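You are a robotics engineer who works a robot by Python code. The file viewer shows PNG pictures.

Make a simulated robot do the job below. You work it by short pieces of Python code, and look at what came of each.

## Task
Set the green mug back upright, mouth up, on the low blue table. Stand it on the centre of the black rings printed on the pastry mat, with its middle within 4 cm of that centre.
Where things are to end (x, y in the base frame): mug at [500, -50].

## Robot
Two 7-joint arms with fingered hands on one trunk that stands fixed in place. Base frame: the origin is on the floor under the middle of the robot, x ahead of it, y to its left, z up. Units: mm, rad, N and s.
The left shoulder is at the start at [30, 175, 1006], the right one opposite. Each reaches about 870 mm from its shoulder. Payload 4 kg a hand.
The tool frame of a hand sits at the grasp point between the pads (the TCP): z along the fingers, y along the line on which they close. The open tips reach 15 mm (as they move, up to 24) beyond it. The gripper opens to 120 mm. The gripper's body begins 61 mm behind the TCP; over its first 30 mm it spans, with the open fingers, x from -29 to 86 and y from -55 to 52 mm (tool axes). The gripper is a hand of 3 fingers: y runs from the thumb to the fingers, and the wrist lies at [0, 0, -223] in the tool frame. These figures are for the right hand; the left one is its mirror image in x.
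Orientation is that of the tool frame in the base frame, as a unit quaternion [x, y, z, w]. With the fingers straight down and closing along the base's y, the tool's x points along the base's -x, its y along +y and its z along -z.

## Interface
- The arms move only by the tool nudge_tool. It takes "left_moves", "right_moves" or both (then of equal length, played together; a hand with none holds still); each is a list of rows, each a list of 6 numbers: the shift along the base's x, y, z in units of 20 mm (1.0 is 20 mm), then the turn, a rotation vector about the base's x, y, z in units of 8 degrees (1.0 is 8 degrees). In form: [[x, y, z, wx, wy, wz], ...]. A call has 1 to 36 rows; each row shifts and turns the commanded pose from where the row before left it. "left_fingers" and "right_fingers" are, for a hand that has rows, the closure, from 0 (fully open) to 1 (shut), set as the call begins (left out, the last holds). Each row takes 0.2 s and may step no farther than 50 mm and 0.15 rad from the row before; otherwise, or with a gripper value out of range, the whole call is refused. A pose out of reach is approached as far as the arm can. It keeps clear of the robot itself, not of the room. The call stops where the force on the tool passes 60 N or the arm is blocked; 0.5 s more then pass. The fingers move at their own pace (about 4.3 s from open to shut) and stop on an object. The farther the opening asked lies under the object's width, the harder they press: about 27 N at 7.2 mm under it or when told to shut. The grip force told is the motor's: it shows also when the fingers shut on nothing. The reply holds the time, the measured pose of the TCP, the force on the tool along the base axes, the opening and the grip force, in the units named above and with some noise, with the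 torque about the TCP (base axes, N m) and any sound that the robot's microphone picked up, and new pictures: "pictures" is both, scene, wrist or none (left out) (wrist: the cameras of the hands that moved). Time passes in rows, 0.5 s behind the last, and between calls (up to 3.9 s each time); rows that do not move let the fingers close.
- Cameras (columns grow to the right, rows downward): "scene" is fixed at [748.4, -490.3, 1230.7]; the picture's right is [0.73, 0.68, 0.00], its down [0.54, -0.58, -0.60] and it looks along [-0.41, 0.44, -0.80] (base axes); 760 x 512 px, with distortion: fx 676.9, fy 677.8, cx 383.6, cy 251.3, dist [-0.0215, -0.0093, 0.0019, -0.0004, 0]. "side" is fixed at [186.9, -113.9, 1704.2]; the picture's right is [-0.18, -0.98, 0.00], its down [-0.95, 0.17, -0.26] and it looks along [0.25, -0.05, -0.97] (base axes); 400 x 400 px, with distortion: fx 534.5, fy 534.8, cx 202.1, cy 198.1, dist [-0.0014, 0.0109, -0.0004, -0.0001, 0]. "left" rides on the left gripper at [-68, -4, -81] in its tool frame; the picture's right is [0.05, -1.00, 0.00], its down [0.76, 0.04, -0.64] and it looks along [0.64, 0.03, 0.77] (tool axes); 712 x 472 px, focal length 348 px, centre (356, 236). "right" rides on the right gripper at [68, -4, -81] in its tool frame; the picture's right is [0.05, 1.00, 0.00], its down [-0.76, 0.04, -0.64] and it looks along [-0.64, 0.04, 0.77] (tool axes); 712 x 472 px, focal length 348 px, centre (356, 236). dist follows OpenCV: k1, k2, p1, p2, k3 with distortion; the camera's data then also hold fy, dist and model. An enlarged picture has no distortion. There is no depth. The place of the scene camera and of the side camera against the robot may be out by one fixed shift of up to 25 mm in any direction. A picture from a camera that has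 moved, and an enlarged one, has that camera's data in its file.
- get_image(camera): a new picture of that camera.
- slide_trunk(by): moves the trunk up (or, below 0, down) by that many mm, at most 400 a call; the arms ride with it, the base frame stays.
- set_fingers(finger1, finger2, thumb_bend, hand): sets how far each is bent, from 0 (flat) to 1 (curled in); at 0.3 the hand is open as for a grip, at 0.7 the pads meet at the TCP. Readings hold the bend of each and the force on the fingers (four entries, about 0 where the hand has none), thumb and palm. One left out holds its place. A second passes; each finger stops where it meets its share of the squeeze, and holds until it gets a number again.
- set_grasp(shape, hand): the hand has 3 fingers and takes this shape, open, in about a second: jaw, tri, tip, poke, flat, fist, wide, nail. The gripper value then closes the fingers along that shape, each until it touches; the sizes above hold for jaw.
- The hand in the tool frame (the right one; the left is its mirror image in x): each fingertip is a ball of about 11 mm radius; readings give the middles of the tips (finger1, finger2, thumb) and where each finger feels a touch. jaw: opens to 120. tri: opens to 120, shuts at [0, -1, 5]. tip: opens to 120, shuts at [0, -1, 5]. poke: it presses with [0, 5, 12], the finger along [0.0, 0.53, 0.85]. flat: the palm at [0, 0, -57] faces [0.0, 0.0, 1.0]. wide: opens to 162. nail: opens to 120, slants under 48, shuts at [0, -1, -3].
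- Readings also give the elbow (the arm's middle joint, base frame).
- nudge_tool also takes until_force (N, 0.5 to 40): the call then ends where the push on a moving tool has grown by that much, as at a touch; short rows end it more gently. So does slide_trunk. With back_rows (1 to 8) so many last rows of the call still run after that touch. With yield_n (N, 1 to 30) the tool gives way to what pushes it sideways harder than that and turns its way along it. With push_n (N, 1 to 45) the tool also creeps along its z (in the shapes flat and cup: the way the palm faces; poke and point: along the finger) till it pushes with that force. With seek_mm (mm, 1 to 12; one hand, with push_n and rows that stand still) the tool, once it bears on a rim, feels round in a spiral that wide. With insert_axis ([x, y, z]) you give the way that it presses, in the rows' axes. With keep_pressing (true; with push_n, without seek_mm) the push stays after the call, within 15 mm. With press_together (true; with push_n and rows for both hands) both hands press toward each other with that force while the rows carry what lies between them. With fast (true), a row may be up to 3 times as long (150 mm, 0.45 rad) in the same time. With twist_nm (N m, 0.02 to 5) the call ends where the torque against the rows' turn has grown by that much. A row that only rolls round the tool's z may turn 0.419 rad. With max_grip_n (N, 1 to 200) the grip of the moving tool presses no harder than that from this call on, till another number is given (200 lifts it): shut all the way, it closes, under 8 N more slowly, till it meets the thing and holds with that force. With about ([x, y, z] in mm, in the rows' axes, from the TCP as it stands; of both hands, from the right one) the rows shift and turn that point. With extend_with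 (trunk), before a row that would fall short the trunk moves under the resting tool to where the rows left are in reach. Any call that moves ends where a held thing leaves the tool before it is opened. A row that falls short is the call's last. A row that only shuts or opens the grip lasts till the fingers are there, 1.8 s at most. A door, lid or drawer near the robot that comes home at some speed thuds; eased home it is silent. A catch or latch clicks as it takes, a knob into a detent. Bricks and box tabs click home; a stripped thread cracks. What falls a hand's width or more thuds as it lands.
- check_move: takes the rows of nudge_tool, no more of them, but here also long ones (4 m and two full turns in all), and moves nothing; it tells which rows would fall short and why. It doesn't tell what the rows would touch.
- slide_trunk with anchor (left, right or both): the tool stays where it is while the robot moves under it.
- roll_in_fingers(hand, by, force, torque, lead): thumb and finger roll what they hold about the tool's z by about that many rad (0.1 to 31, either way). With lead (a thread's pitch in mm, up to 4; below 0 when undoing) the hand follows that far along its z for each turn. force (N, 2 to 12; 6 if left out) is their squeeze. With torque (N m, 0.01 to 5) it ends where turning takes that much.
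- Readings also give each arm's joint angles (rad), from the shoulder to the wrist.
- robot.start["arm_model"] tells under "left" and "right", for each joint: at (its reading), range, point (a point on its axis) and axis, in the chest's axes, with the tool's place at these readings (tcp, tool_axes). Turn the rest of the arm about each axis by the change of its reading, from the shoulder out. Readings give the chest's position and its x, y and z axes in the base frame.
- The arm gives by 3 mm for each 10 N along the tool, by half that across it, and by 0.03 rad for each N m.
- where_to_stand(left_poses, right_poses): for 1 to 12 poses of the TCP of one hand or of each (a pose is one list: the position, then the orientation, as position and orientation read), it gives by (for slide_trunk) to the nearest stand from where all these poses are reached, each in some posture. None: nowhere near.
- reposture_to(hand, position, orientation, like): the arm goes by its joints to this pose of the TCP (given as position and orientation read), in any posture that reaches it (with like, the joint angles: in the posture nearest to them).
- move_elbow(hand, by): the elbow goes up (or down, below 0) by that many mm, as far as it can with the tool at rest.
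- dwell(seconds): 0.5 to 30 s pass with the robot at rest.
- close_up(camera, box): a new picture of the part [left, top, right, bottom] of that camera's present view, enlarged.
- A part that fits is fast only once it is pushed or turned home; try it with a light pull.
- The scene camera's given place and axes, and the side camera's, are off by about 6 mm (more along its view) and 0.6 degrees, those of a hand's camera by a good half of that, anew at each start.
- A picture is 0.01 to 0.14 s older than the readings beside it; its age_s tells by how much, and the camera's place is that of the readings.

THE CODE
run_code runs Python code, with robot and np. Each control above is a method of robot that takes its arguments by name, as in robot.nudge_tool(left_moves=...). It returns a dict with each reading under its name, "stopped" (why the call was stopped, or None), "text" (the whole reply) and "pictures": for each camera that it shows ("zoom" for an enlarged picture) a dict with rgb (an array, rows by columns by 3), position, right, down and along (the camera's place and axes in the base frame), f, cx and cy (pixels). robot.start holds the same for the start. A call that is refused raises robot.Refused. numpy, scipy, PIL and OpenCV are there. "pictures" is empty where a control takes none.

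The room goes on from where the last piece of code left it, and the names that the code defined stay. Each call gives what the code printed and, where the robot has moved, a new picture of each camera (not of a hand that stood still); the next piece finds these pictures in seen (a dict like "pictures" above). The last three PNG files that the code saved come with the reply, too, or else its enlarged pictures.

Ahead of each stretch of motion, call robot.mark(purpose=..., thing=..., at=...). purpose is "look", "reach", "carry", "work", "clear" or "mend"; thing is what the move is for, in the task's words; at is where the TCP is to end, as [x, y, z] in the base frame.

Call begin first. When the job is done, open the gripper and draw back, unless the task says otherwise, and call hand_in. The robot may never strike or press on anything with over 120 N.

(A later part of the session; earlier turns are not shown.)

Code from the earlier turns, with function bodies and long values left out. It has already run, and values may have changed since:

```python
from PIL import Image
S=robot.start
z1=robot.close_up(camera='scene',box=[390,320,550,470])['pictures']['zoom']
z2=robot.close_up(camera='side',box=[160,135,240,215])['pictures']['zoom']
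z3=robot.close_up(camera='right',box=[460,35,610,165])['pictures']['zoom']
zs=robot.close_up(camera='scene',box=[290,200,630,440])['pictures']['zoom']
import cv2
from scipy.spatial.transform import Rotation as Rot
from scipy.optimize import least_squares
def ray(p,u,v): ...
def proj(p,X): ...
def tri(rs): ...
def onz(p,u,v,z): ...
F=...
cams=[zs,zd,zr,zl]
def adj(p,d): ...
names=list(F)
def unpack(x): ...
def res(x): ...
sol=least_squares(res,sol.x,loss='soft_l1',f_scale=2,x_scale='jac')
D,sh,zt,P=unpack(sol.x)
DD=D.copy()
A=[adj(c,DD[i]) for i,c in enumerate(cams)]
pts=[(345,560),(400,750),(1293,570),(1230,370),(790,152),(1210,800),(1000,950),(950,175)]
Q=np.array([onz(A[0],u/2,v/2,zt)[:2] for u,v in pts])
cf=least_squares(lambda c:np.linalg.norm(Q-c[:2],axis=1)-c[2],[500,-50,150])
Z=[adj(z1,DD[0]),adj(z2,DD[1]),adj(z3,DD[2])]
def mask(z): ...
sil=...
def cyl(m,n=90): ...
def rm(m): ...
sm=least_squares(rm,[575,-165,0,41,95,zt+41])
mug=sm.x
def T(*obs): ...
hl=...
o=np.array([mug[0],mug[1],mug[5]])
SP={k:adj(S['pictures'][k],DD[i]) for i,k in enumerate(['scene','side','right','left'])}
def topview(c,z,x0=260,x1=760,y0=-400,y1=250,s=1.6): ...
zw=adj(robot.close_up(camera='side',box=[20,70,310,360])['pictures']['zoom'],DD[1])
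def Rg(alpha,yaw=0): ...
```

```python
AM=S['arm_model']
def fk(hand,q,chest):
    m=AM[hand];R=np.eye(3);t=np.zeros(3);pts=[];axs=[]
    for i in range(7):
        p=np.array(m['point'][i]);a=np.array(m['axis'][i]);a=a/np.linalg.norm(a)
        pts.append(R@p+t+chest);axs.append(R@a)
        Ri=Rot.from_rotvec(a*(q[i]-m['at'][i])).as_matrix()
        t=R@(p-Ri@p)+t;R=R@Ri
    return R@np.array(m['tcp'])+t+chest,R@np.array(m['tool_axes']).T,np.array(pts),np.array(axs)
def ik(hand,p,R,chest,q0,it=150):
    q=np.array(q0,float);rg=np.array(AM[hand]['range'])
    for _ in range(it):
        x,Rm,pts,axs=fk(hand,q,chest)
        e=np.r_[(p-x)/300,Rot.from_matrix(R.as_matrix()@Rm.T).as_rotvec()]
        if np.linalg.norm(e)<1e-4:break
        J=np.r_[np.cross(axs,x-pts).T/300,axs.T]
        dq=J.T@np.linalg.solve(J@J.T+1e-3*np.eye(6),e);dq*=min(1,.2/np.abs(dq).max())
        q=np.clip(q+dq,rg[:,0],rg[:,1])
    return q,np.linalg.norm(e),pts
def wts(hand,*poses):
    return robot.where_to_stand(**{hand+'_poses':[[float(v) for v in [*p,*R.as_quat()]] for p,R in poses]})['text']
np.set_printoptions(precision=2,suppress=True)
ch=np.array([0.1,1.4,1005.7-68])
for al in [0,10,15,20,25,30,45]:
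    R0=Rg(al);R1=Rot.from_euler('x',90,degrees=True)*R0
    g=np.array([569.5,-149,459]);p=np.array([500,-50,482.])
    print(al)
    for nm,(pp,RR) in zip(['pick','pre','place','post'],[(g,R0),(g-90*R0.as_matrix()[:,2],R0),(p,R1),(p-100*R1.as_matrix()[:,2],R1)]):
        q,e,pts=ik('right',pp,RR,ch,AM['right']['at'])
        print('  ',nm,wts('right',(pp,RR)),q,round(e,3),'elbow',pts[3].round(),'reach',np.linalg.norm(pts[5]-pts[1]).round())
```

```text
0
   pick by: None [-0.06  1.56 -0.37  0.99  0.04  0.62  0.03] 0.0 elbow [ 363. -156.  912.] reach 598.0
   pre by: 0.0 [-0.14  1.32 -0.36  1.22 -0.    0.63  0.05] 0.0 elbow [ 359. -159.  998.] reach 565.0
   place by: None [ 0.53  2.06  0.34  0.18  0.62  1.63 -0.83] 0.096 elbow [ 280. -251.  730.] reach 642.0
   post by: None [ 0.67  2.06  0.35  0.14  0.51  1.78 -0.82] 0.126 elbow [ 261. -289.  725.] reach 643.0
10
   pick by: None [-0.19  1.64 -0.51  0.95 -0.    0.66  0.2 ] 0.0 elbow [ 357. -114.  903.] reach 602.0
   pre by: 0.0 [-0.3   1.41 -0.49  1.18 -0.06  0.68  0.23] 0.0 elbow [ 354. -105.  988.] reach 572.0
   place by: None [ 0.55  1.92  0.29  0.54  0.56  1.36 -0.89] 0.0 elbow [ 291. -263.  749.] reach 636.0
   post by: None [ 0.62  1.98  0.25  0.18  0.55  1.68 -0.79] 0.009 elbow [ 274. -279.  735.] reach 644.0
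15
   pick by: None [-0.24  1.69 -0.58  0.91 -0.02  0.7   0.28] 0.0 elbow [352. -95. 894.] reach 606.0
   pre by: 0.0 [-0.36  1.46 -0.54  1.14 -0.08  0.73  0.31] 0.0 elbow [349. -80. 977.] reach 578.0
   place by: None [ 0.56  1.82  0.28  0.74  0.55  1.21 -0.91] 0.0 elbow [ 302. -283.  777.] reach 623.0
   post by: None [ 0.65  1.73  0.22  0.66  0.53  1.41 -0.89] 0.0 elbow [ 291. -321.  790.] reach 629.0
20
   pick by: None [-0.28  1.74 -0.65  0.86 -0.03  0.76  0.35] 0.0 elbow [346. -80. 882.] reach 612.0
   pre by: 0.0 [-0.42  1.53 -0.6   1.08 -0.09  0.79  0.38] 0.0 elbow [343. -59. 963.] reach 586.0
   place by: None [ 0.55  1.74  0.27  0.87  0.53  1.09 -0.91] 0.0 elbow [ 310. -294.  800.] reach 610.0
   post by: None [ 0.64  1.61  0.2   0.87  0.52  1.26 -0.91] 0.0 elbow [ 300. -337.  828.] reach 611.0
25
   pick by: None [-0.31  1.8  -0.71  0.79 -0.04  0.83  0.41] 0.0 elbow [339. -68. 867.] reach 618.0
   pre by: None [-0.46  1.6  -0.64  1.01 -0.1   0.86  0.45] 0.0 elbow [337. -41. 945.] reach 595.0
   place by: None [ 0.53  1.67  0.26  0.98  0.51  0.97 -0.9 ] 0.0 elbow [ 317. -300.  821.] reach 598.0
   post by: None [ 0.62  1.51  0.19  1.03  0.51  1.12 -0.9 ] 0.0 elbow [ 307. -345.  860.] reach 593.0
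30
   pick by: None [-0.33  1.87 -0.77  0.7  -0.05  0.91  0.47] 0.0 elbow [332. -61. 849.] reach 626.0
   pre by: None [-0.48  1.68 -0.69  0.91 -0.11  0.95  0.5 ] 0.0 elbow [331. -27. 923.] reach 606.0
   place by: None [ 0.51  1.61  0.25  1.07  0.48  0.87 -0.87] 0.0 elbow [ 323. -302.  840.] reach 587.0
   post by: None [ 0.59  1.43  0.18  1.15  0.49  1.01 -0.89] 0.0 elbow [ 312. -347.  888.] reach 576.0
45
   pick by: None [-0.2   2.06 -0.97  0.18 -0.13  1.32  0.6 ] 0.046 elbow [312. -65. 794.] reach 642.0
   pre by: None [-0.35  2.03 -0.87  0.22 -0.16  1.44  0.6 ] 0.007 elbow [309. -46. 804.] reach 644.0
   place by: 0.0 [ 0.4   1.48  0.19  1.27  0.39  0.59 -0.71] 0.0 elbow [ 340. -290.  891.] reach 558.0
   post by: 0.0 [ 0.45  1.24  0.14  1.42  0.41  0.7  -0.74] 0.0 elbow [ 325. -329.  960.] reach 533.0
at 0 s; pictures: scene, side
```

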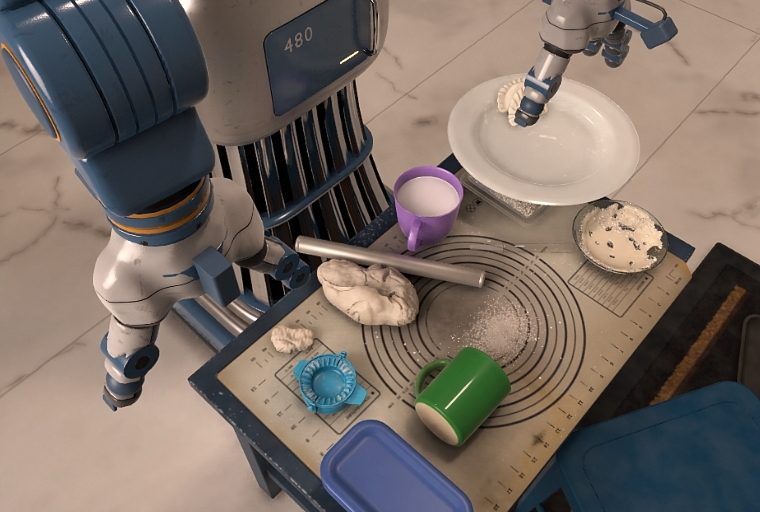

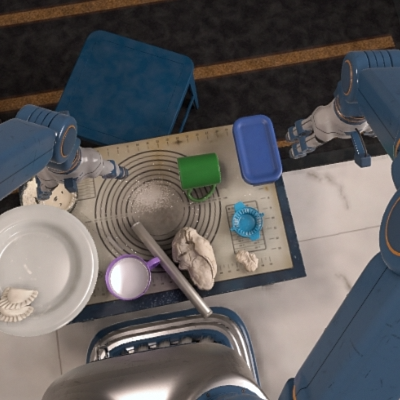

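```python
def rows_between(ps):
    out=[]
    for (p0,R0),(p1,R1) in zip(ps[:-1],ps[1:]):
        out.append([float(v) for v in np.r_[(np.array(p1)-p0)/20,np.degrees((R1*R0.inv()).as_rotvec())/8]])
    return out
pr=np.array(S['right_position']);Rr=Rot.from_quat(S['right_orientation'])
for al in [20,25,30]:
    R0=Rg(al);R1=Rot.from_euler('x',90,degrees=True)*R0
    up=np.array([0,0,66.])
    g=np.array([569.5,-149,459])+up;p=np.array([500,-50,482.])+up
    L=[(g-90*R0.as_matrix()[:,2],R0),(g,R0),(g+[0,0,80],R0),(p+[0,0,60],R1),(p,R1),(p-100*R1.as_matrix()[:,2],R1)]
    print(al,[wts('right',x) for x in L])
    rr=rows_between([(pr,Rr)]+L)
    print('  left still:',robot.check_move(right_moves=rr)['text'])
    print('  left aside:',robot.check_move(right_moves=rr,left_moves=[[-1,8,1,0,0,0]]+[[0]*6]*5)['text'])
R0=Rg(25);g=np.array([569.5,-149,459])
print(robot.check_move(right_moves=rows_between([(pr,Rr),(g-90*R0.as_matrix()[:,2],R0),(g,R0)]),left_moves=[[-1,8,1,0,0,0],[0]*6])['text'])
```

```text
20 ['by: 0.0', 'by: None', 'by: 0.0', 'by: 0.0', 'by: 0.0', 'by: 0.0']
  left still: every row is in reach
right fingertips at the last pose, as now bent (base frame): [[569.0, -135.0, 595.0], [569.0, -145.0, 566.0], [427.0, -142.0, 581.0]]
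  left aside: every row is in reach
left fingertips at the last pose, as now bent (base frame): [[488.0, 294.0, 785.0], [458.0, 294.0, 785.0], [473.0, 151.0, 787.0]]
right fingertips at the last pose, as now bent (base frame): [[569.0, -135.0, 595.0], [569.0, -145.0, 566.0], [427.0, -142.0, 581.0]]
25 ['by: 0.0', 'by: None', 'by: 0.0', 'by: 0.0', 'by: 0.0', 'by: 0.0']
  left still: every row is in reach
right fingertips at the last pose, as now bent (base frame): [[569.0, -130.0, 602.0], [569.0, -143.0, 575.0], [427.0, -138.0, 589.0]]
  left aside: every row is in reach
left fingertips at the last pose, as now bent (base frame): [[488.0, 294.0, 785.0], [458.0, 294.0, 785.0], [473.0, 151.0, 787.0]]
right fingertips at the last pose, as now bent (base frame): [[569.0, -130.0, 602.0], [569.0, -143.0, 575.0], [427.0, -138.0, 589.0]]
30 ['by: 0.0', 'by: None', 'by: 0.0', 'by: 0.0', 'by: 0.0', 'by: 0.0']
  left still: every row is in reach
right fingertips at the last pose, as now bent (base frame): [[569.0, -125.0, 608.0], [569.0, -140.0, 582.0], [427.0, -135.0, 596.0]]
  left aside: every row is in reach
left fingertips at the last pose, as now bent (base frame): [[488.0, 294.0, 785.0], [458.0, 294.0, 785.0], [473.0, 151.0, 787.0]]
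right fingertips at the last pose, as now bent (base frame): [[569.0, -125.0, 608.0], [569.0, -140.0, 582.0], [427.0, -135.0, 596.0]]
right hand would fall short: row 2 (row 2: joint 2 at its end (1 is at the shoulder); short by 13.0 mm and 0.0 rad; the last pose is in reach with the trunk moved by -50.0 mm; with extend_with the robot looks for a place from which the rows are in reach)
left fingertips at the last pose, as now bent (base frame): [[488.0, 294.0, 785.0], [458.0, 294.0, 785.0], [473.0, 151.0, 787.0]]
right fingertips at the last pose, as now bent (base frame): [[638.0, -138.0, 448.0], [638.0, -165.0, 461.0], [496.0, -151.0, 456.0]]
at 0 s; pictures: scene, side
```

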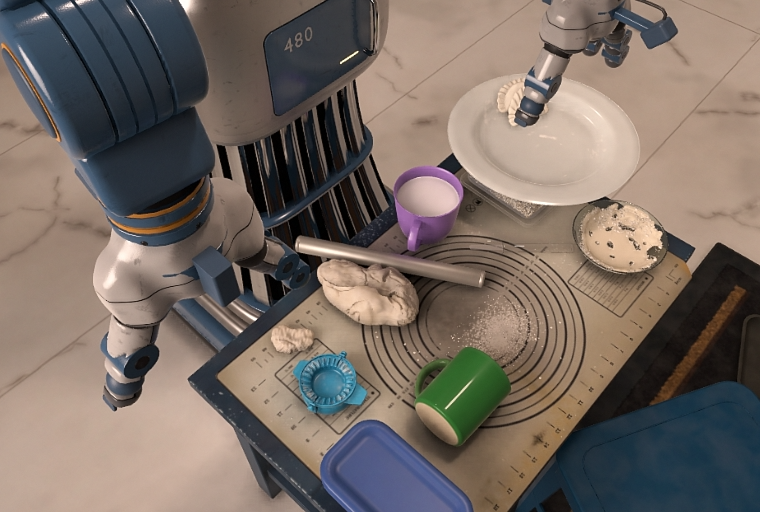

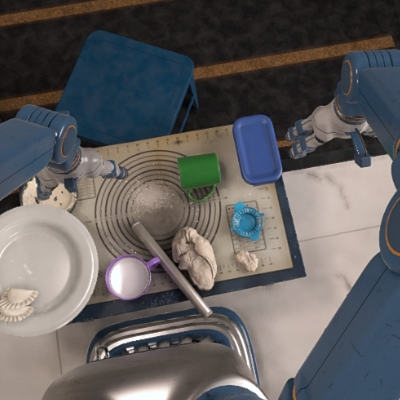

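```python
AL=27
R0=Rg(AL);R1=Rot.from_euler('x',90,degrees=True)*R0
g=np.array([569.5,-149,459]);z0=R0.as_matrix()[:,2]
pre=g-85*z0
robot.mark(purpose='reach',thing='green mug',at=[float(v) for v in g])
r=robot.slide_trunk(by=-65);print(r['text'])
pr=np.array(r['right_position']);Rr=Rot.from_quat(r['right_orientation'])
p=np.array([500,-50,482.])
L=[(pre,R0),(g,R0),(g+[0,0,60],R0),(p+[0,0,50],R1),(p,R1),(p-100*R1.as_matrix()[:,2],R1)]
print(robot.check_move(right_moves=rows_between([(pr,Rr)]+L),left_moves=[[-1.5,8,0,0,0,0]]+[[0]*6]*5)['text'])
```

```text
t: 1.4
left_position: [493.9, 63.0, 704.4]
left_orientation: [0.0, 1.0, 0.0, 0.001]
left_contact_force: [0.7, -1.3, -0.4]
left_moment: [0.02, -0.02, 0.0]
left_opening: 119.8
left_finger_force: 0.0
left_shape: jaw
left_bend: [0.3, 0.3, 0.3]
left_finger forces: [0.0, 0.1, 0.0, 0.1, 0.0, 0.1]
left_fingertips: [[-14.7, 71.6, 5.1], [14.3, 71.6, 5.3], [-0.3, -72.1, 3.0]]
left_joint angles: [-0.353, 0.878, -0.19, 1.703, -0.318, 0.674, 2.054]
left_elbow: [294.2, 155.0, 1145.6]
right_position: [478.4, -392.7, 748.3]
right_orientation: [-0.001, 1.0, 0.0, 0.0]
right_contact_force: [-0.8, 1.0, -0.7]
right_moment: [0.02, 0.0, 0.01]
right_opening: 120.3
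right_finger_force: 0.0
right_shape: jaw
right_bend: [0.3, 0.3, 0.3]
right_finger forces: [0.1, 0.0, 0.0, 0.0, 0.1, 0.0]
right_fingertips: [[15.3, 69.1, 4.7], [-14.7, 70.3, 5.1], [-0.4, -72.0, 3.2]]
right_joint angles: [0.412, 0.602, 0.003, 1.597, -0.436, 0.846, -1.703]
right_elbow: [229.1, -346.0, 1150.5]
trunk travel left (down, up): [-3.0, 537.0]
chest position: [1.5, 0.1, 939.9]
chest axes: [[1.0, 0.0004, -0.0005], [-0.0004, 1.0, 0.0], [0.0005, 0.0, 1.0]]
every row is in reach
left fingertips at the last pose, as now bent (base frame): [[478.0, 294.0, 700.0], [448.0, 294.0, 700.0], [463.0, 151.0, 702.0]]
right fingertips at the last pose, as now bent (base frame): [[569.0, -128.0, 538.0], [569.0, -141.0, 511.0], [427.0, -136.0, 526.0]]
at 1 s; pictures: scene, right, left, side
```

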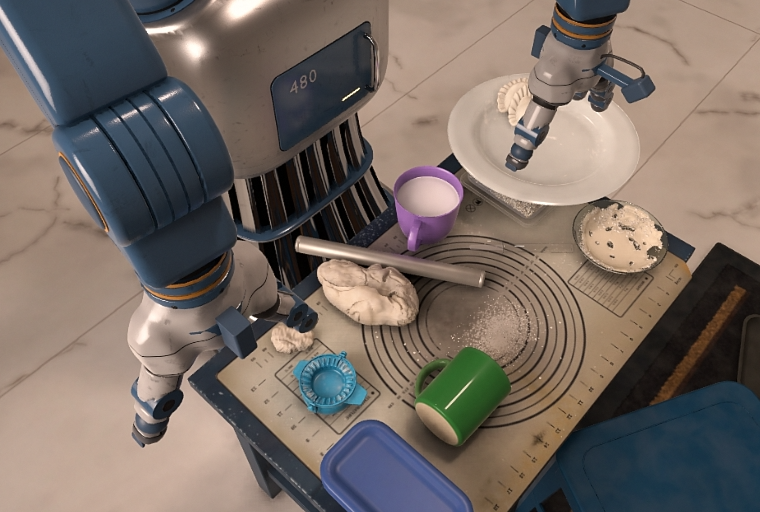

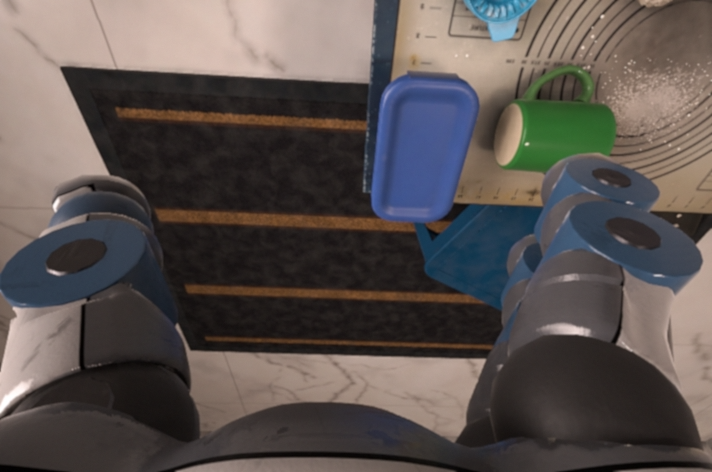

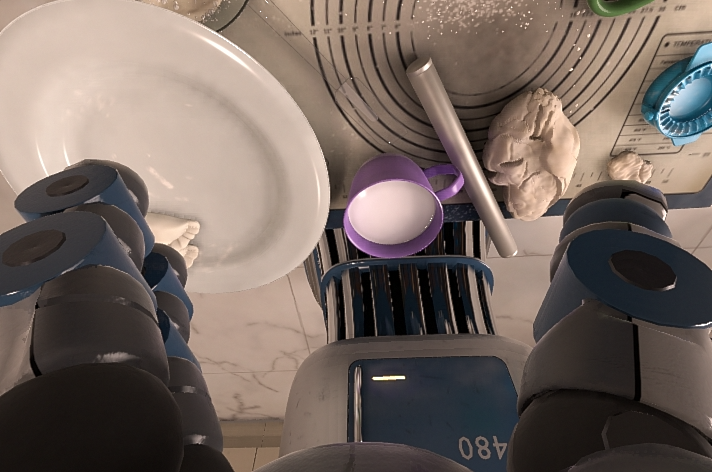

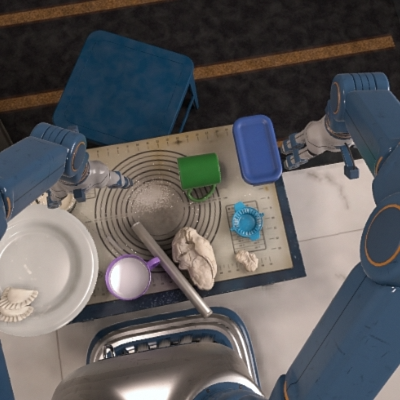

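```python
def ease(n,a=0.25):
    t=(np.arange(n)+.5)/n;v=np.minimum(1,np.minimum(t,1-t)/a);v=np.sin(v*np.pi/2);return np.r_[0,np.cumsum(v)/v.sum()]
def bez(P,s):
    P=[np.array(x,float) for x in P]
    while len(P)>1:P=[a*(1-s)+b*s for a,b in zip(P[:-1],P[1:])]
    return P[0]
def slerp(Ra,Rb,s): return Rot.from_rotvec((Rb*Ra.inv()).as_rotvec()*s)*Ra
def lim(rr):
    a=np.array(rr);return np.linalg.norm(a[:,:3],axis=1).max()*20,np.radians(np.linalg.norm(a[:,3:],axis=1).max()*8)
n=16
path=[(bez([pr,[560,-150,650],pre],s),slerp(Rr,R0,s)) for s in ease(n)]
rr=rows_between(path)
ll=[[float(v) for v in np.r_[np.array([-30,160,0])*d/20,0,0,0]] for d in np.diff(ease(10))]+[[0.]*6]*(n-10)
print(lim(rr),lim(ll));c=robot.check_move(right_moves=rr,left_moves=ll)['text'];print(c)
if c.startswith('every'):
    robot.mark(purpose='reach',thing='green mug',at=[float(v) for v in g])
    r=robot.nudge_tool(right_moves=rr,left_moves=ll);print(r['text']);cmd=path[-1]
```

```text
(np.float64(36.4506579408711), np.float64(0.12397036093636928)) (np.float64(19.76528197748247), np.float64(0.0))
every row is in reach
left fingertips at the last pose, as now bent (base frame): [[478.0, 293.0, 700.0], [448.0, 293.0, 700.0], [464.0, 150.0, 702.0]]
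right fingertips at the last pose, as now bent (base frame): [[638.0, -99.0, 523.0], [638.0, -126.0, 537.0], [496.0, -111.0, 531.0]]
t: 5.1
left_position: [465.1, 223.4, 705.6]
left_orientation: [0.0, 1.0, 0.0, 0.001]
left_contact_force: [0.4, 0.4, -0.4]
left_moment: [-0.03, 0.03, 0.0]
left_opening: 119.8
left_finger_force: 0.1
left_shape: jaw
left_bend: [0.3, 0.3, 0.3]
left_finger forces: [0.1, 0.0, 0.1, 0.0, 0.1, 0.0]
left_fingertips: [[-14.7, 71.6, 5.1], [14.3, 71.6, 5.3], [-0.3, -72.1, 3.0]]
left_joint angles: [-0.079, 0.686, -0.248, 1.878, -0.354, 0.579, 1.756]
left_elbow: [269.3, 245.2, 1166.4]
right_position: [568.5, -109.9, 533.2]
right_orientation: [0.687, 0.688, -0.167, 0.163]
right_contact_force: [-0.3, -0.1, -0.3]
right_moment: [-0.02, -0.02, -0.02]
right_opening: 120.3
right_finger_force: 0.0
right_shape: jaw
right_bend: [0.3, 0.3, 0.3]
right_finger forces: [0.0, 0.0, 0.0, 0.1, 0.0, 0.1]
right_fingertips: [[15.3, 69.1, 4.7], [-14.7, 70.3, 5.1], [-0.4, -72.0, 3.2]]
right_joint angles: [-0.445, 1.635, -0.616, 0.967, -0.171, 0.89, 0.506]
right_elbow: [337.4, -42.3, 937.5]
left joints allow a turn about the tool's z of: [5.411, -2.443]
right joints allow a turn about the tool's z of: [2.967, -3.84]
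trunk travel left (down, up): [-3.0, 537.0]
chest position: [1.5, 0.2, 939.8]
chest axes: [[1.0, 0.0003, -0.0005], [-0.0003, 1.0, -0.0001], [0.0005, 0.0001, 1.0]]
at 5 s; pictures: scene, right, left, side
```

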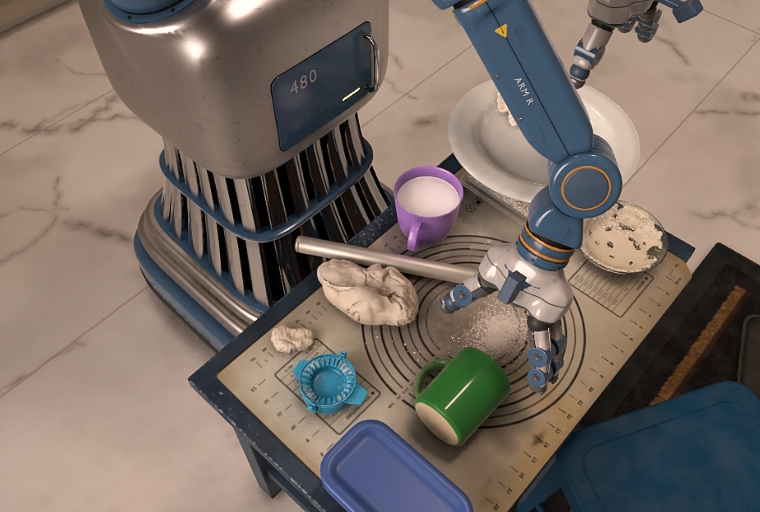

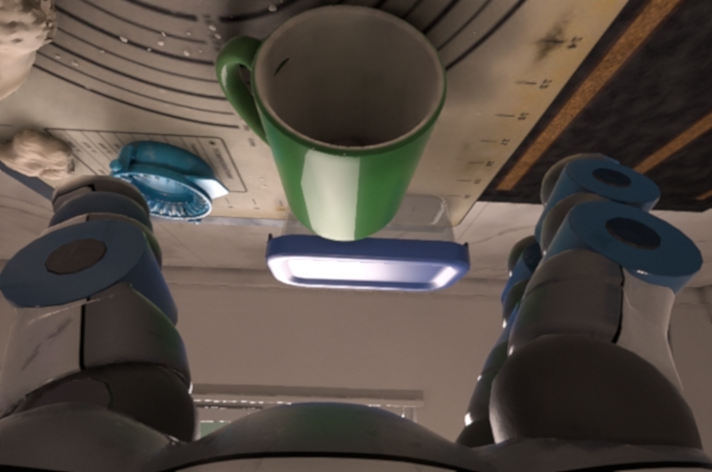

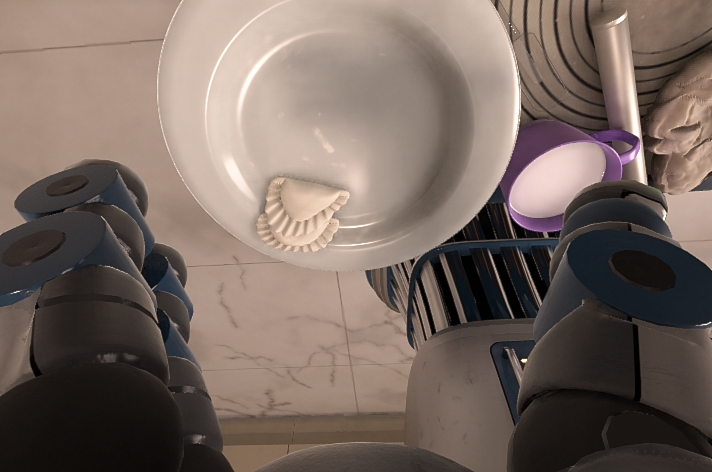

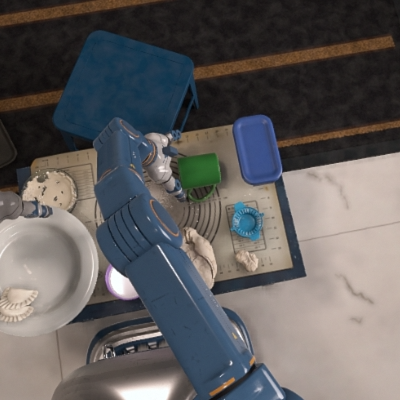

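```python
w=robot.close_up(camera='right',box=[150,0,530,252])['pictures']['zoom']
# carry the hand camera's correction (found at the start pose) along with the tool
Rs=Rot.from_quat(S['right_orientation'])
def adjr(p,quat):
    M=Rot.from_quat(quat)*Rs.inv();return adj(p,np.r_[M.apply(DD[2,:3]),M.apply(DD[2,3:])])
wa=adjr(w,r['right_orientation'])
im=cv2.resize(w['rgb'],None,fx=2,fy=2,interpolation=cv2.INTER_CUBIC)
im=(255*(im/255.)**0.7).astype(np.uint8)
Image.fromarray(im).save('w0.png')
for c,col in [(w,(0,0,255)),(wa,(255,0,0))]:
    for u,v in proj(c,cyl(mug)): cv2.circle(im,(int(2*u+1),int(2*v+1)),2,col,-1)
    for u,v in proj(c,np.c_[P,np.full(len(P),zt)]):
        if abs(u)<2000 and abs(v)<2000: cv2.circle(im,(int(2*u+1),int(2*v+1)),5,col,1)
Image.fromarray(im).save('w.png')
```

```text
at 5 s; pictures: w0.png, w.png
```

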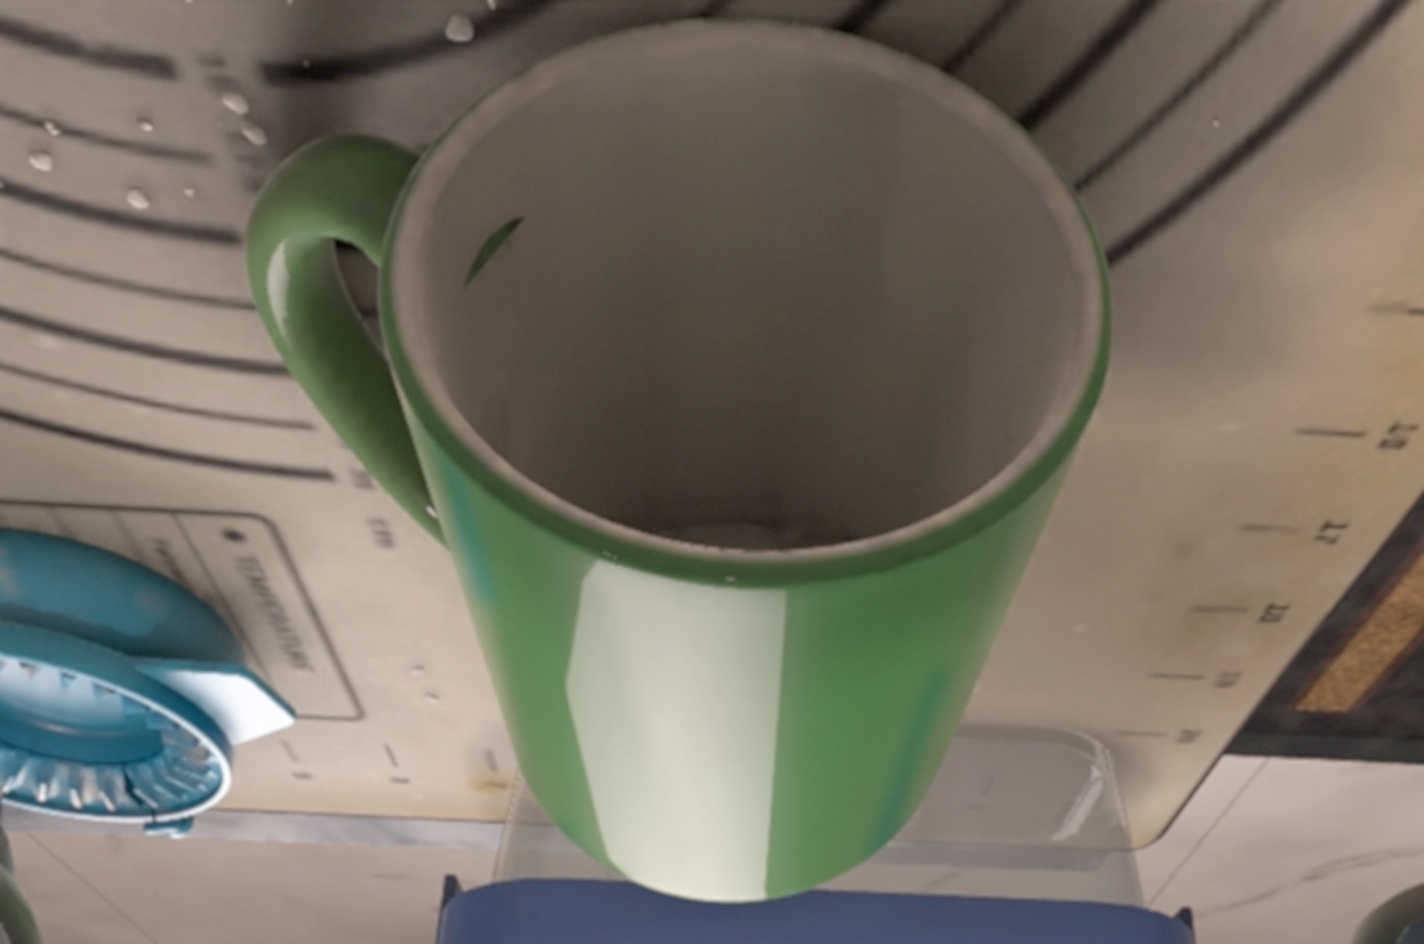

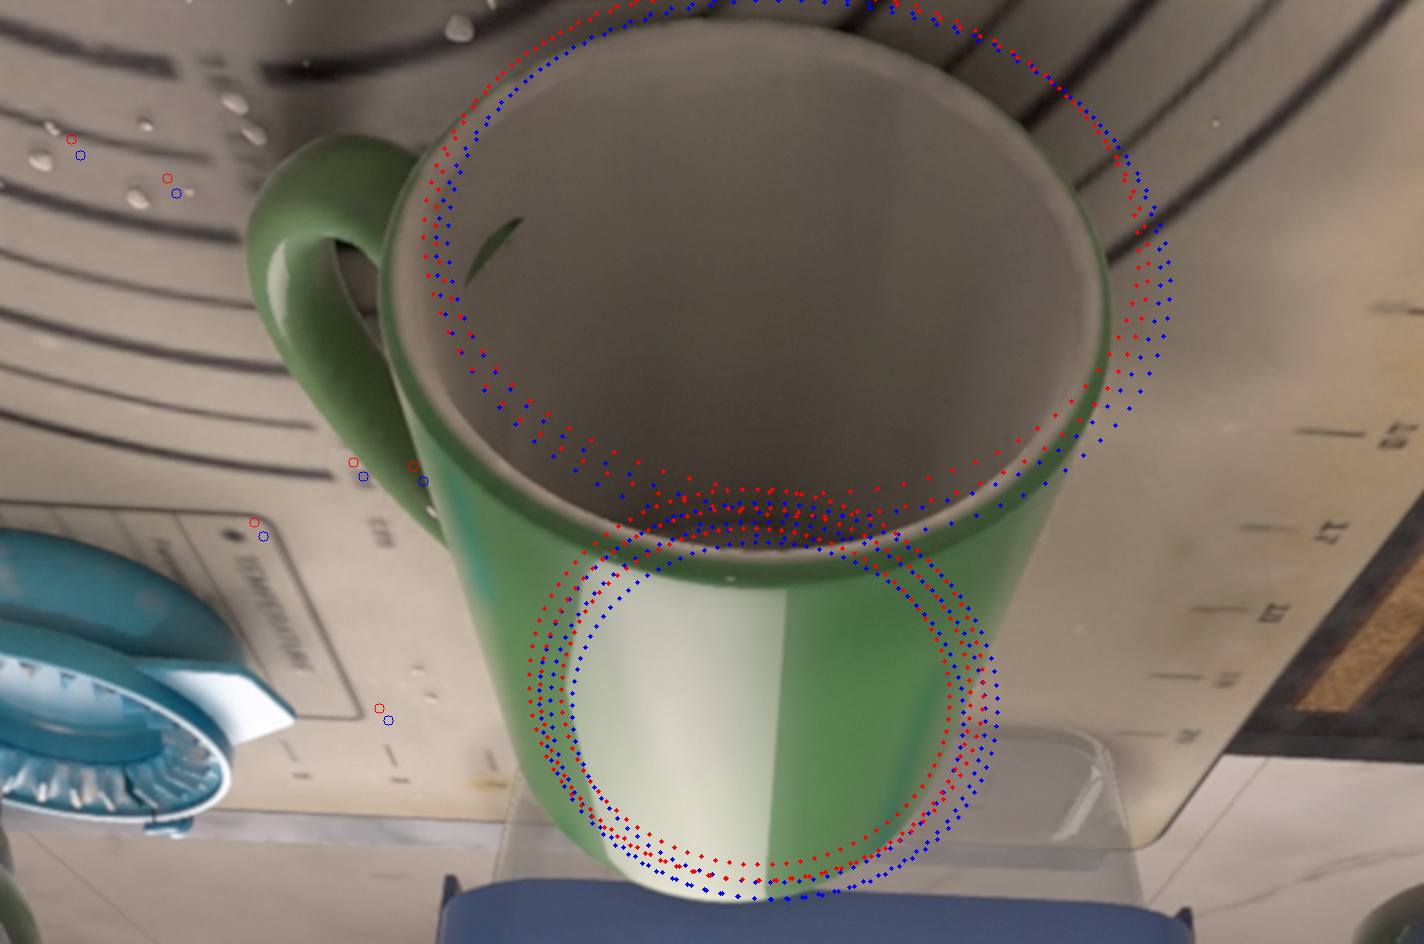

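```python
from scipy.spatial import ConvexHull
Fw={'dot':(233,536),'ka':(138,198),'kb':(40,160),'r30a':(333,476),'tc':(360,716)}
silw=[(381,270),(410,170),(470,103),(570,45),(720,17),(860,35),(970,85),(1060,168),(1108,270),(1105,370),(1050,520),(980,675),(915,812),(850,873),(730,902),(620,875),(540,795),(495,660),(450,545),(400,400)]
rimw=[(395,290),(425,400),(520,500),(640,550),(770,560),(900,540),(1010,485),(1085,380)]
qw=r['right_orientation'];Mw=Rot.from_quat(qw)*Rs.inv()
def cyl2(m,n=120):
    cx,cy,yaw,R,L,zc=m
    a=np.array([-np.sin(yaw),np.cos(yaw),0]);b=np.array([np.cos(yaw),np.sin(yaw),0]);c=np.array([0,0,1.])
    t=np.linspace(0,2*np.pi,n,endpoint=False);o=np.array([cx,cy,zc])
    return [o+s*a+rr_*(np.outer(np.cos(t),b)+np.outer(np.sin(t),c)) for s,rr_ in [(-L/2,R-6),(-L/2+2.5,R-2),(-L/2+8,R),(L/2-2,R),(L/2,R-2)]]
def res2(x):
    n0=len(sol.x);r_=list(res(x[:n0]));D,sh,z,P=unpack(x[:n0]);E=D.copy();E[:2,:3]+=sh
    m=np.r_[x[n0:n0+5],z+x[n0+3]];e=x[n0+5:]
    r_+=list(e[:3]/0.8)+list(e[3:]/0.002)
    c=adj(w,np.r_[Mw.apply(E[2,:3]),Mw.apply(E[2,3:])]+e)
    for k,q in Fw.items(): r_+=list((proj(c,[*P[names.index(k)],z+(1.5 if k[0]=='k' else 0)])[0]-(np.array(q)/2-.25))/1.2)
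    cs=cyl2(m);X=np.vstack(cs)
    for cc,s in zip([adj(z1,E[0]),adj(z2,E[1]),adj(z3,E[2]),c],sil+[np.array(silw)/2-.25]):
        h=ConvexHull(proj(cc,X))
        r_+=[(h.equations[:,:2]@np.array(q)+h.equations[:,2]).max()/2 for q in s]
    h=ConvexHull(proj(c,cs[-1]));r_+=[(h.equations[:,:2]@(np.array(q)/2)+h.equations[:,2]).max()/3 for q in rimw]
    return np.array(r_)
s2=least_squares(res2,np.r_[sol.x,mug[:5],np.zeros(6)],x_scale='jac',loss='soft_l1',f_scale=2)
n0=len(sol.x);D2,sh2,zt2,P2=unpack(s2.x[:n0]);np.set_printoptions(precision=3,suppress=True)
print(D2,sh2,zt2);mug2=s2.x[n0:n0+5];print('mug',mug2,s2.x[n0+5:],'rms',np.sqrt(np.mean(s2.fun**2)))
print('sd',np.sqrt(np.diag(np.linalg.inv(s2.jac.T@s2.jac)))[[27,n0,n0+1,n0+2,n0+3,n0+4]])
E2=D2.copy();E2[:2,:3]+=sh2
Q=np.array([onz(adj(zs,E2[0]),u/2,v/2,zt2)[:2] for u,v in [(345,560),(400,750),(1293,570),(1230,370),(790,152),(1210,800),(1000,950),(950,175)]])
print('ring',least_squares(lambda c:np.linalg.norm(Q-c[:2],axis=1)-c[2],[500,-50,150]).x, P2[names.index('r30a')],P2[names.index('r30b')])
```

```text
[[-3.463 -3.243  2.767  0.003 -0.005  0.002]
 [ 2.17   3.009 -3.622  0.007  0.004  0.005]
 [-2.608  2.996  2.741  0.006 -0.011  0.006]
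 [-1.043 -0.23  -2.04   0.004  0.003 -0.004]] [-4.863 -0.848 -3.112] 421.9994031302378
mug [ 568.086 -162.711    0.005   39.308   96.786] [ 0.149  0.006 -0.157 -0.002  0.     0.001] rms 0.9179688425863677
sd [3.417 1.434 1.171 0.006 0.253 0.597]
ring [499.49  -48.609 155.002] [ 495.403 -202.579] [ 505.869 -202.662]
at 5 s; pictures: none, as the robot has not moved
```

```python
def show(r):
    print('stopped',r['stopped'],'t',r['t'])
    for l in r['text'].split('\n'):
        if not l.startswith(('left','chest','t:')):print(l)
g=np.array([568.5,-147.5,462.5])
d=g-np.array(r['right_position'])
rr=[[float(v) for v in np.r_[d*s/20,0,0,0]] for s in np.diff(ease(8,0.45))]
c=robot.check_move(right_moves=rr)['text'];print(c)
if c.startswith('every'):
    robot.mark(purpose='reach',thing='green mug',at=[float(v) for v in g])
    r=robot.nudge_tool(right_moves=rr);show(r)
```

```text
every row is in reach
right fingertips at the last pose, as now bent (base frame): [[638.0, -137.0, 452.0], [638.0, -164.0, 466.0], [496.0, -149.0, 461.0]]
stopped None t 7.1
right_position: [568.5, -148.4, 463.0]
right_orientation: [0.687, 0.688, -0.166, 0.164]
right_contact_force: [-0.4, -0.4, -0.2]
right_moment: [0.04, 0.04, 0.01]
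right_opening: 120.3
right_finger_force: 0.0
right_shape: jaw
right_bend: [0.3, 0.3, 0.3]
right_finger forces: [0.0, 0.1, 0.0, 0.0, 0.0, 0.1]
right_fingertips: [[15.3, 69.1, 4.7], [-14.7, 70.3, 5.1], [-0.4, -72.0, 3.2]]
right_joint angles: [-0.295, 1.796, -0.634, 0.773, -0.188, 0.866, 0.494]
right_elbow: [339.5, -72.5, 871.7]
right joints allow a turn about the tool's z of: [2.793, -3.665]
trunk travel left (down, up): [-3.0, 537.0]
at 7 s; pictures: scene, right, side
```

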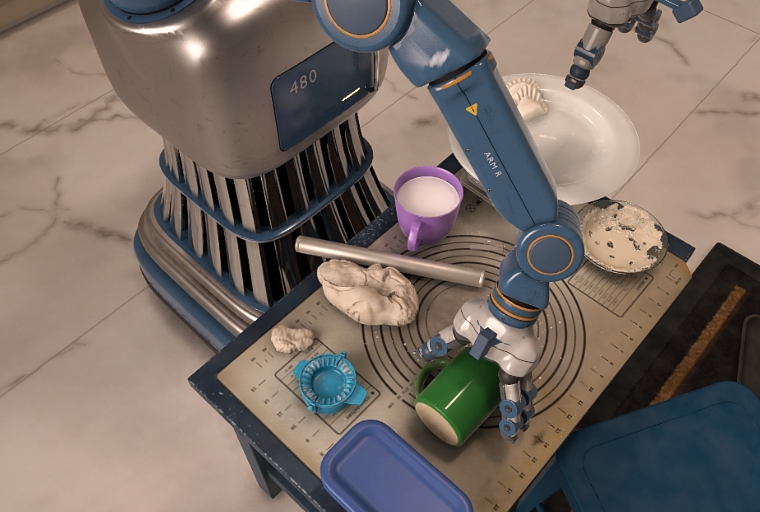

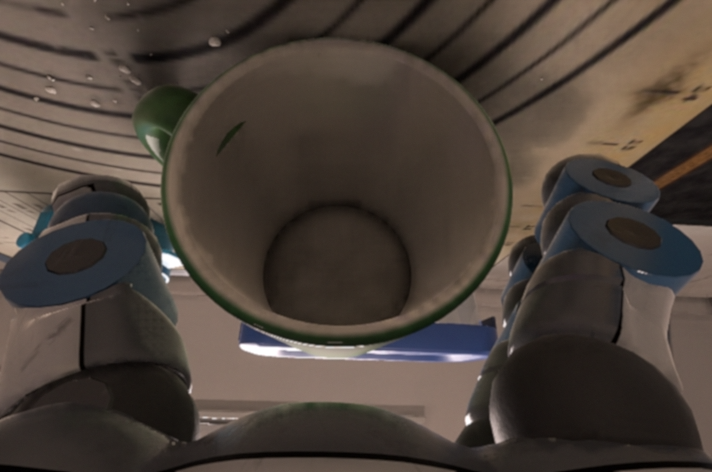

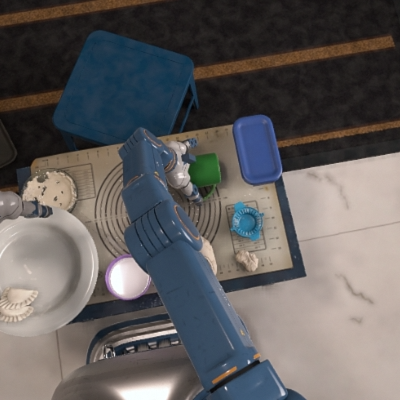

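```python
before=seen['right'];rb=r
robot.mark(purpose='reach',thing='green mug',at=[float(v) for v in g])
r=robot.nudge_tool(right_moves=[[0]*6],right_fingers=1.0);show(r)
```

```text
stopped None t 9.9
right_position: [568.6, -148.4, 462.6]
right_orientation: [0.687, 0.688, -0.166, 0.164]
right_contact_force: [-0.4, -0.1, -0.2]
right_mean force: [0.06, -0.14, -0.03]
right_moment: [-0.04, -0.01, -0.02]
right_opening: 70.5
right_finger_force: 27.2
right_shape: jaw
right_bend: [0.47, 0.47, 0.46]
right_finger forces: [12.4, 11.4, 0.0, 0.1, 24.6, 0.0]
right_fingertips: [[15.1, 44.4, 5.1], [-15.1, 44.9, 5.6], [0.0, -48.1, 3.2]]
right_touch: [[15.0, 37.4, 2.3], [-15.0, 38.4, 5.6], [0.8, -39.9, 3.8]]
right_joint angles: [-0.295, 1.798, -0.634, 0.77, -0.188, 0.867, 0.494]
right_elbow: [341.2, -73.3, 866.9]
right joints allow a turn about the tool's z of: [2.793, -3.665]
trunk travel left (down, up): [-3.0, 537.0]
at 10 s; pictures: scene, right, side
```

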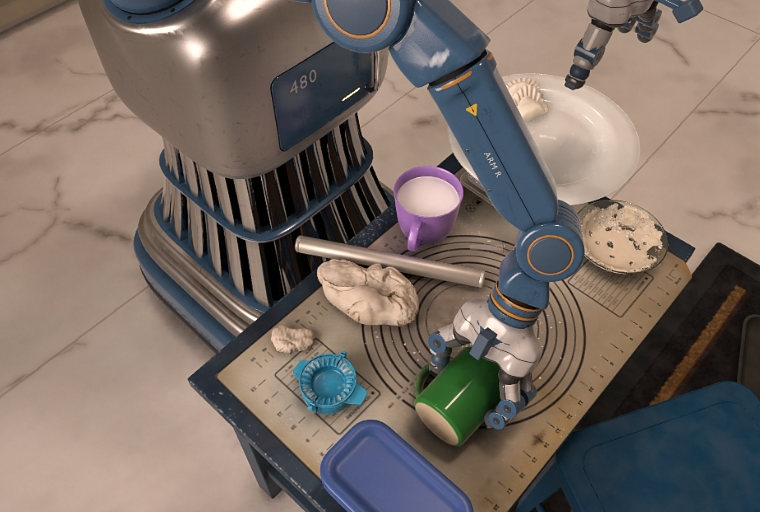

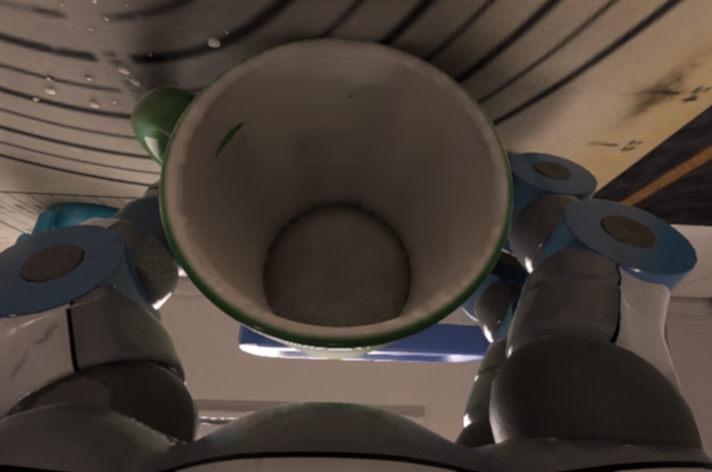

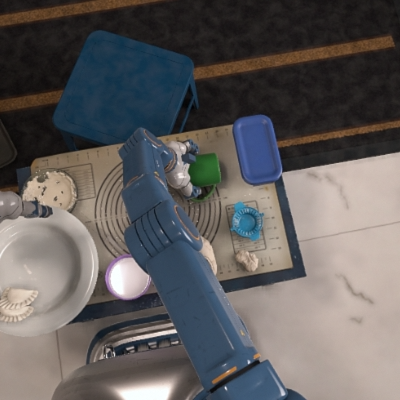

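```python
gripped=seen['right'];rg=r
p0=np.array(r['right_position']);hov=np.array([501.5,-53,503.])
n=20
sp=ease(n,0.25);sr=np.r_[0,0,ease(n-4,0.25),1,1]
path=[(bez([p0,p0+[0,0,95],hov+[0,0,65],hov],a),Rot.from_euler('x',90*b,degrees=True)) for a,b in zip(sp,sr)]
rr=rows_between(path);print(lim(rr))
X=np.vstack(cyl2(np.r_[mug2,zt2+mug2[3]]))-p0
print('lowest point over mat',[round(float((R.apply(X)+p)[:,2].min()-zt2)) for p,R in path])
c=robot.check_move(right_moves=rr)['text'];print(c)
if c.startswith('every'):
    robot.mark(purpose='carry',thing='green mug',at=[501.5,-53,485])
    r=robot.nudge_tool(right_moves=rr);show(r)
```

```text
(np.float64(13.483353835252023), np.float64(0.11967214413340169))
lowest point over mat [0, 3, 10, 20, 29, 36, 42, 46, 48, 50, 51, 51, 50, 48, 46, 42, 38, 32, 25, 20, 18]
every row is in reach
right fingertips at the last pose, as now bent (base frame): [[546.0, -41.0, 515.0], [546.0, -55.0, 488.0], [453.0, -50.0, 503.0]]
stopped None t 14.3
right_position: [498.5, -53.2, 503.3]
right_orientation: [0.603, 0.603, 0.369, -0.369]
right_contact_force: [0.7, 0.5, -2.9]
right_moment: [0.01, -0.01, -0.01]
right_opening: 70.4
right_finger_force: 27.1
right_shape: jaw
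right_bend: [0.47, 0.47, 0.46]
right_finger forces: [13.6, 12.0, 0.1, 0.0, 25.9, 0.0]
right_fingertips: [[15.1, 44.4, 5.1], [-16.1, 45.3, 5.0], [0.0, -48.1, 3.2]]
right_touch: [[14.3, 37.4, 3.2], [-15.1, 38.3, 5.8], [0.7, -39.9, 3.9]]
right_joint angles: [0.672, 1.637, 0.518, 1.112, 0.115, 0.845, -0.682]
right_elbow: [299.7, -339.7, 828.6]
right joints allow a turn about the tool's z of: [4.189, -2.793]
trunk travel left (down, up): [-3.0, 537.0]
at 14 s; pictures: scene, right, side
```

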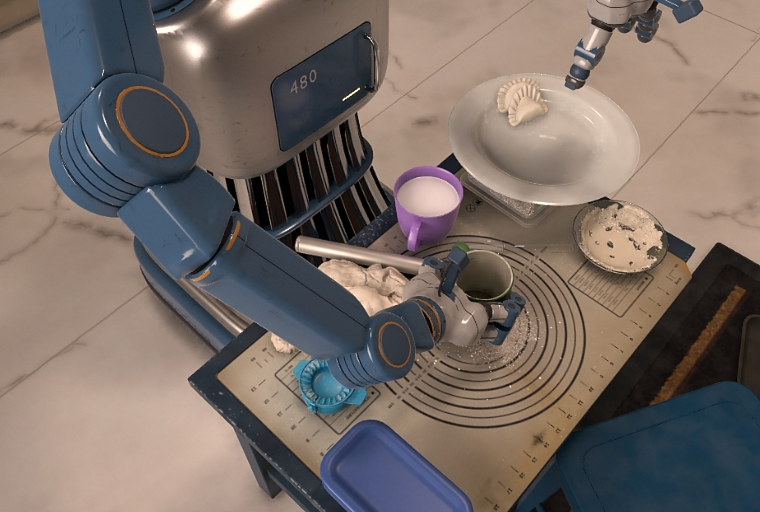

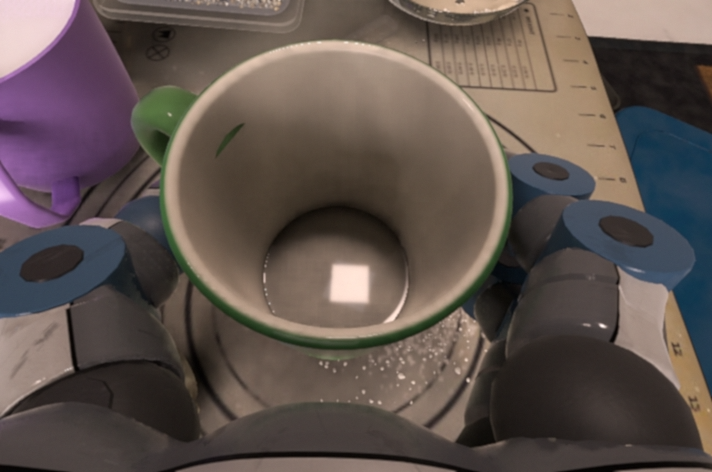

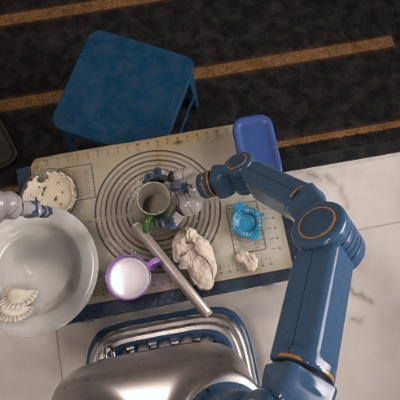

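```python
a=robot.close_up(camera='side',box=[120,170,200,250])['pictures']['zoom']
b=robot.close_up(camera='scene',box=[380,220,560,370])['pictures']['zoom']
l=robot.close_up(camera='left',box=[520,0,712,150])['pictures']['zoom']
Image.fromarray(a['rgb']).resize((800,800),Image.LANCZOS).save('a.png');Image.fromarray(b['rgb']).save('b.png');Image.fromarray(l['rgb']).save('l.png')
# predicted handle-to-pin gap once set down
H=np.array([(-31,44),(-27,51),(-23,57),(-14,64),(-5,69),(15,71)])
az=np.radians(156);Hp=np.c_[501+H[:,1]*np.cos(az),-52+H[:,1]*np.sin(az),zt2+48.4+H[:,0]]
pa=np.array([470.8,8.5,zt2+13.5]);pd=np.array([-.872,-.489,0])
print('gap',np.linalg.norm(np.cross(Hp-pa,pd),axis=1)-13.5-6.5)
```

```text
gap [12.497  7.798  4.874  6.46  12.297 31.006]
at 14 s; pictures: a.png, b.png, l.png
```

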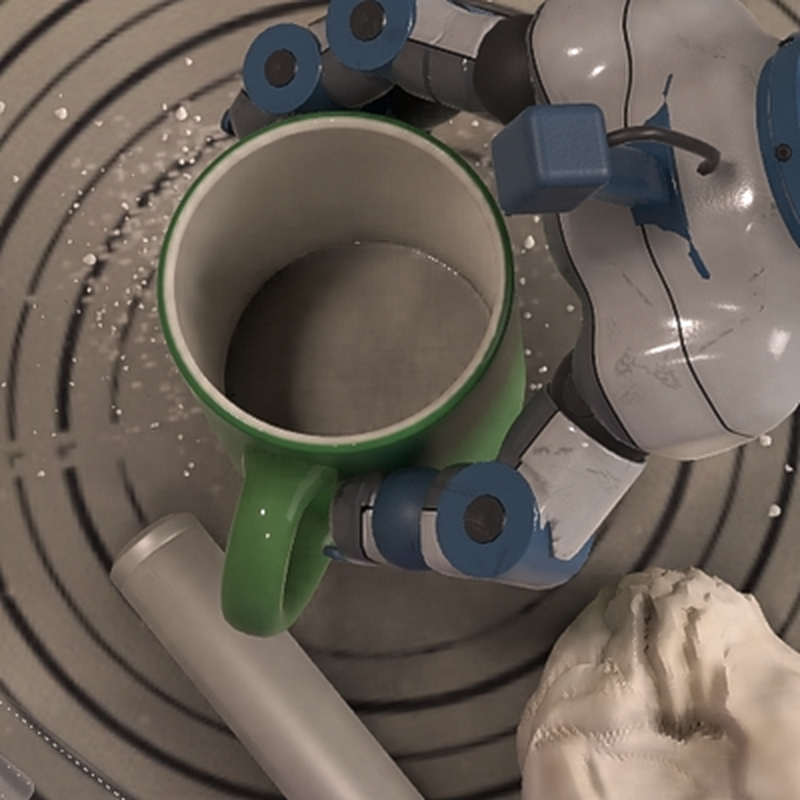

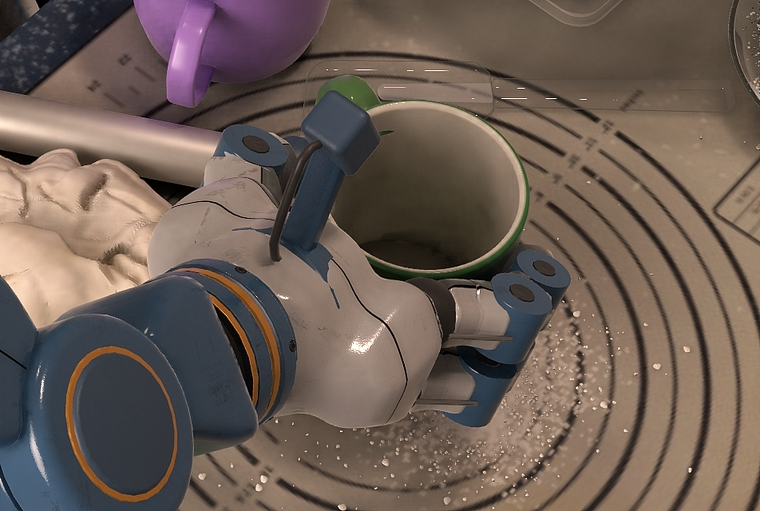

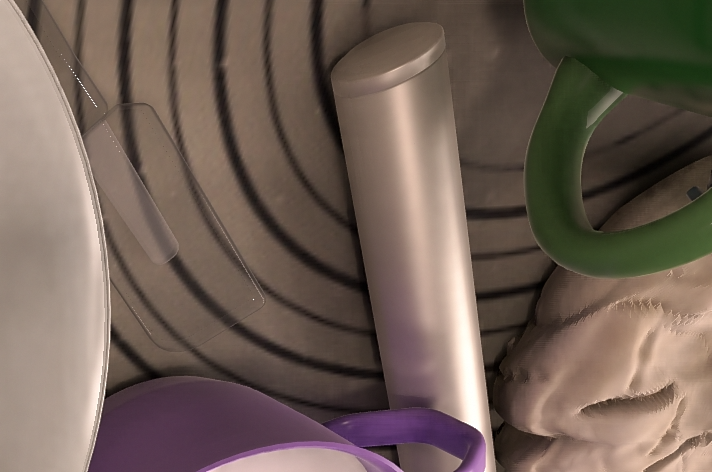

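```python
rr=[[1.5/20,-0.7/20,-4/20,0,0,1.3/8]]*3+[[0,0,-1.5/20,0,0,0]]*12
robot.mark(purpose='carry',thing='green mug',at=[503,-55,485])
r=robot.nudge_tool(right_moves=rr,until_force=3.0);show(r)
```

```text
stopped stopped in row 9 (right hand): the force on the tool changed by as much as was asked; the commanded pose now lies on the row's line, as far along as the tool got t 16.7
right_position: [505.1, -53.7, 485.6]
right_orientation: [0.584, 0.62, 0.357, -0.383]
right_contact_force: [0.5, -0.1, -2.2]
right_moment: [-0.04, -0.04, 0.0]
right_opening: 70.4
right_finger_force: 27.1
right_shape: jaw
right_bend: [0.47, 0.47, 0.46]
right_finger forces: [14.0, 13.0, 0.1, 0.0, 27.0, 0.0]
right_fingertips: [[15.1, 44.4, 5.1], [-15.2, 44.4, 4.8], [0.0, -48.1, 3.2]]
right_touch: [[15.5, 38.1, 3.2], [-13.9, 37.3, 5.6], [1.1, -38.5, 3.3]]
right_joint angles: [0.611, 1.728, 0.501, 0.897, 0.094, 1.0, -0.688]
right_elbow: [303.4, -306.3, 801.7]
right joints allow a turn about the tool's z of: [4.014, -2.618]
trunk travel left (down, up): [-3.0, 537.0]
stopped in row 9 (right hand): the force on the tool changed by as much as was asked; the commanded pose now lies on the row's line, as far along as the tool got
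at 17 s; pictures: scene, right, side
```

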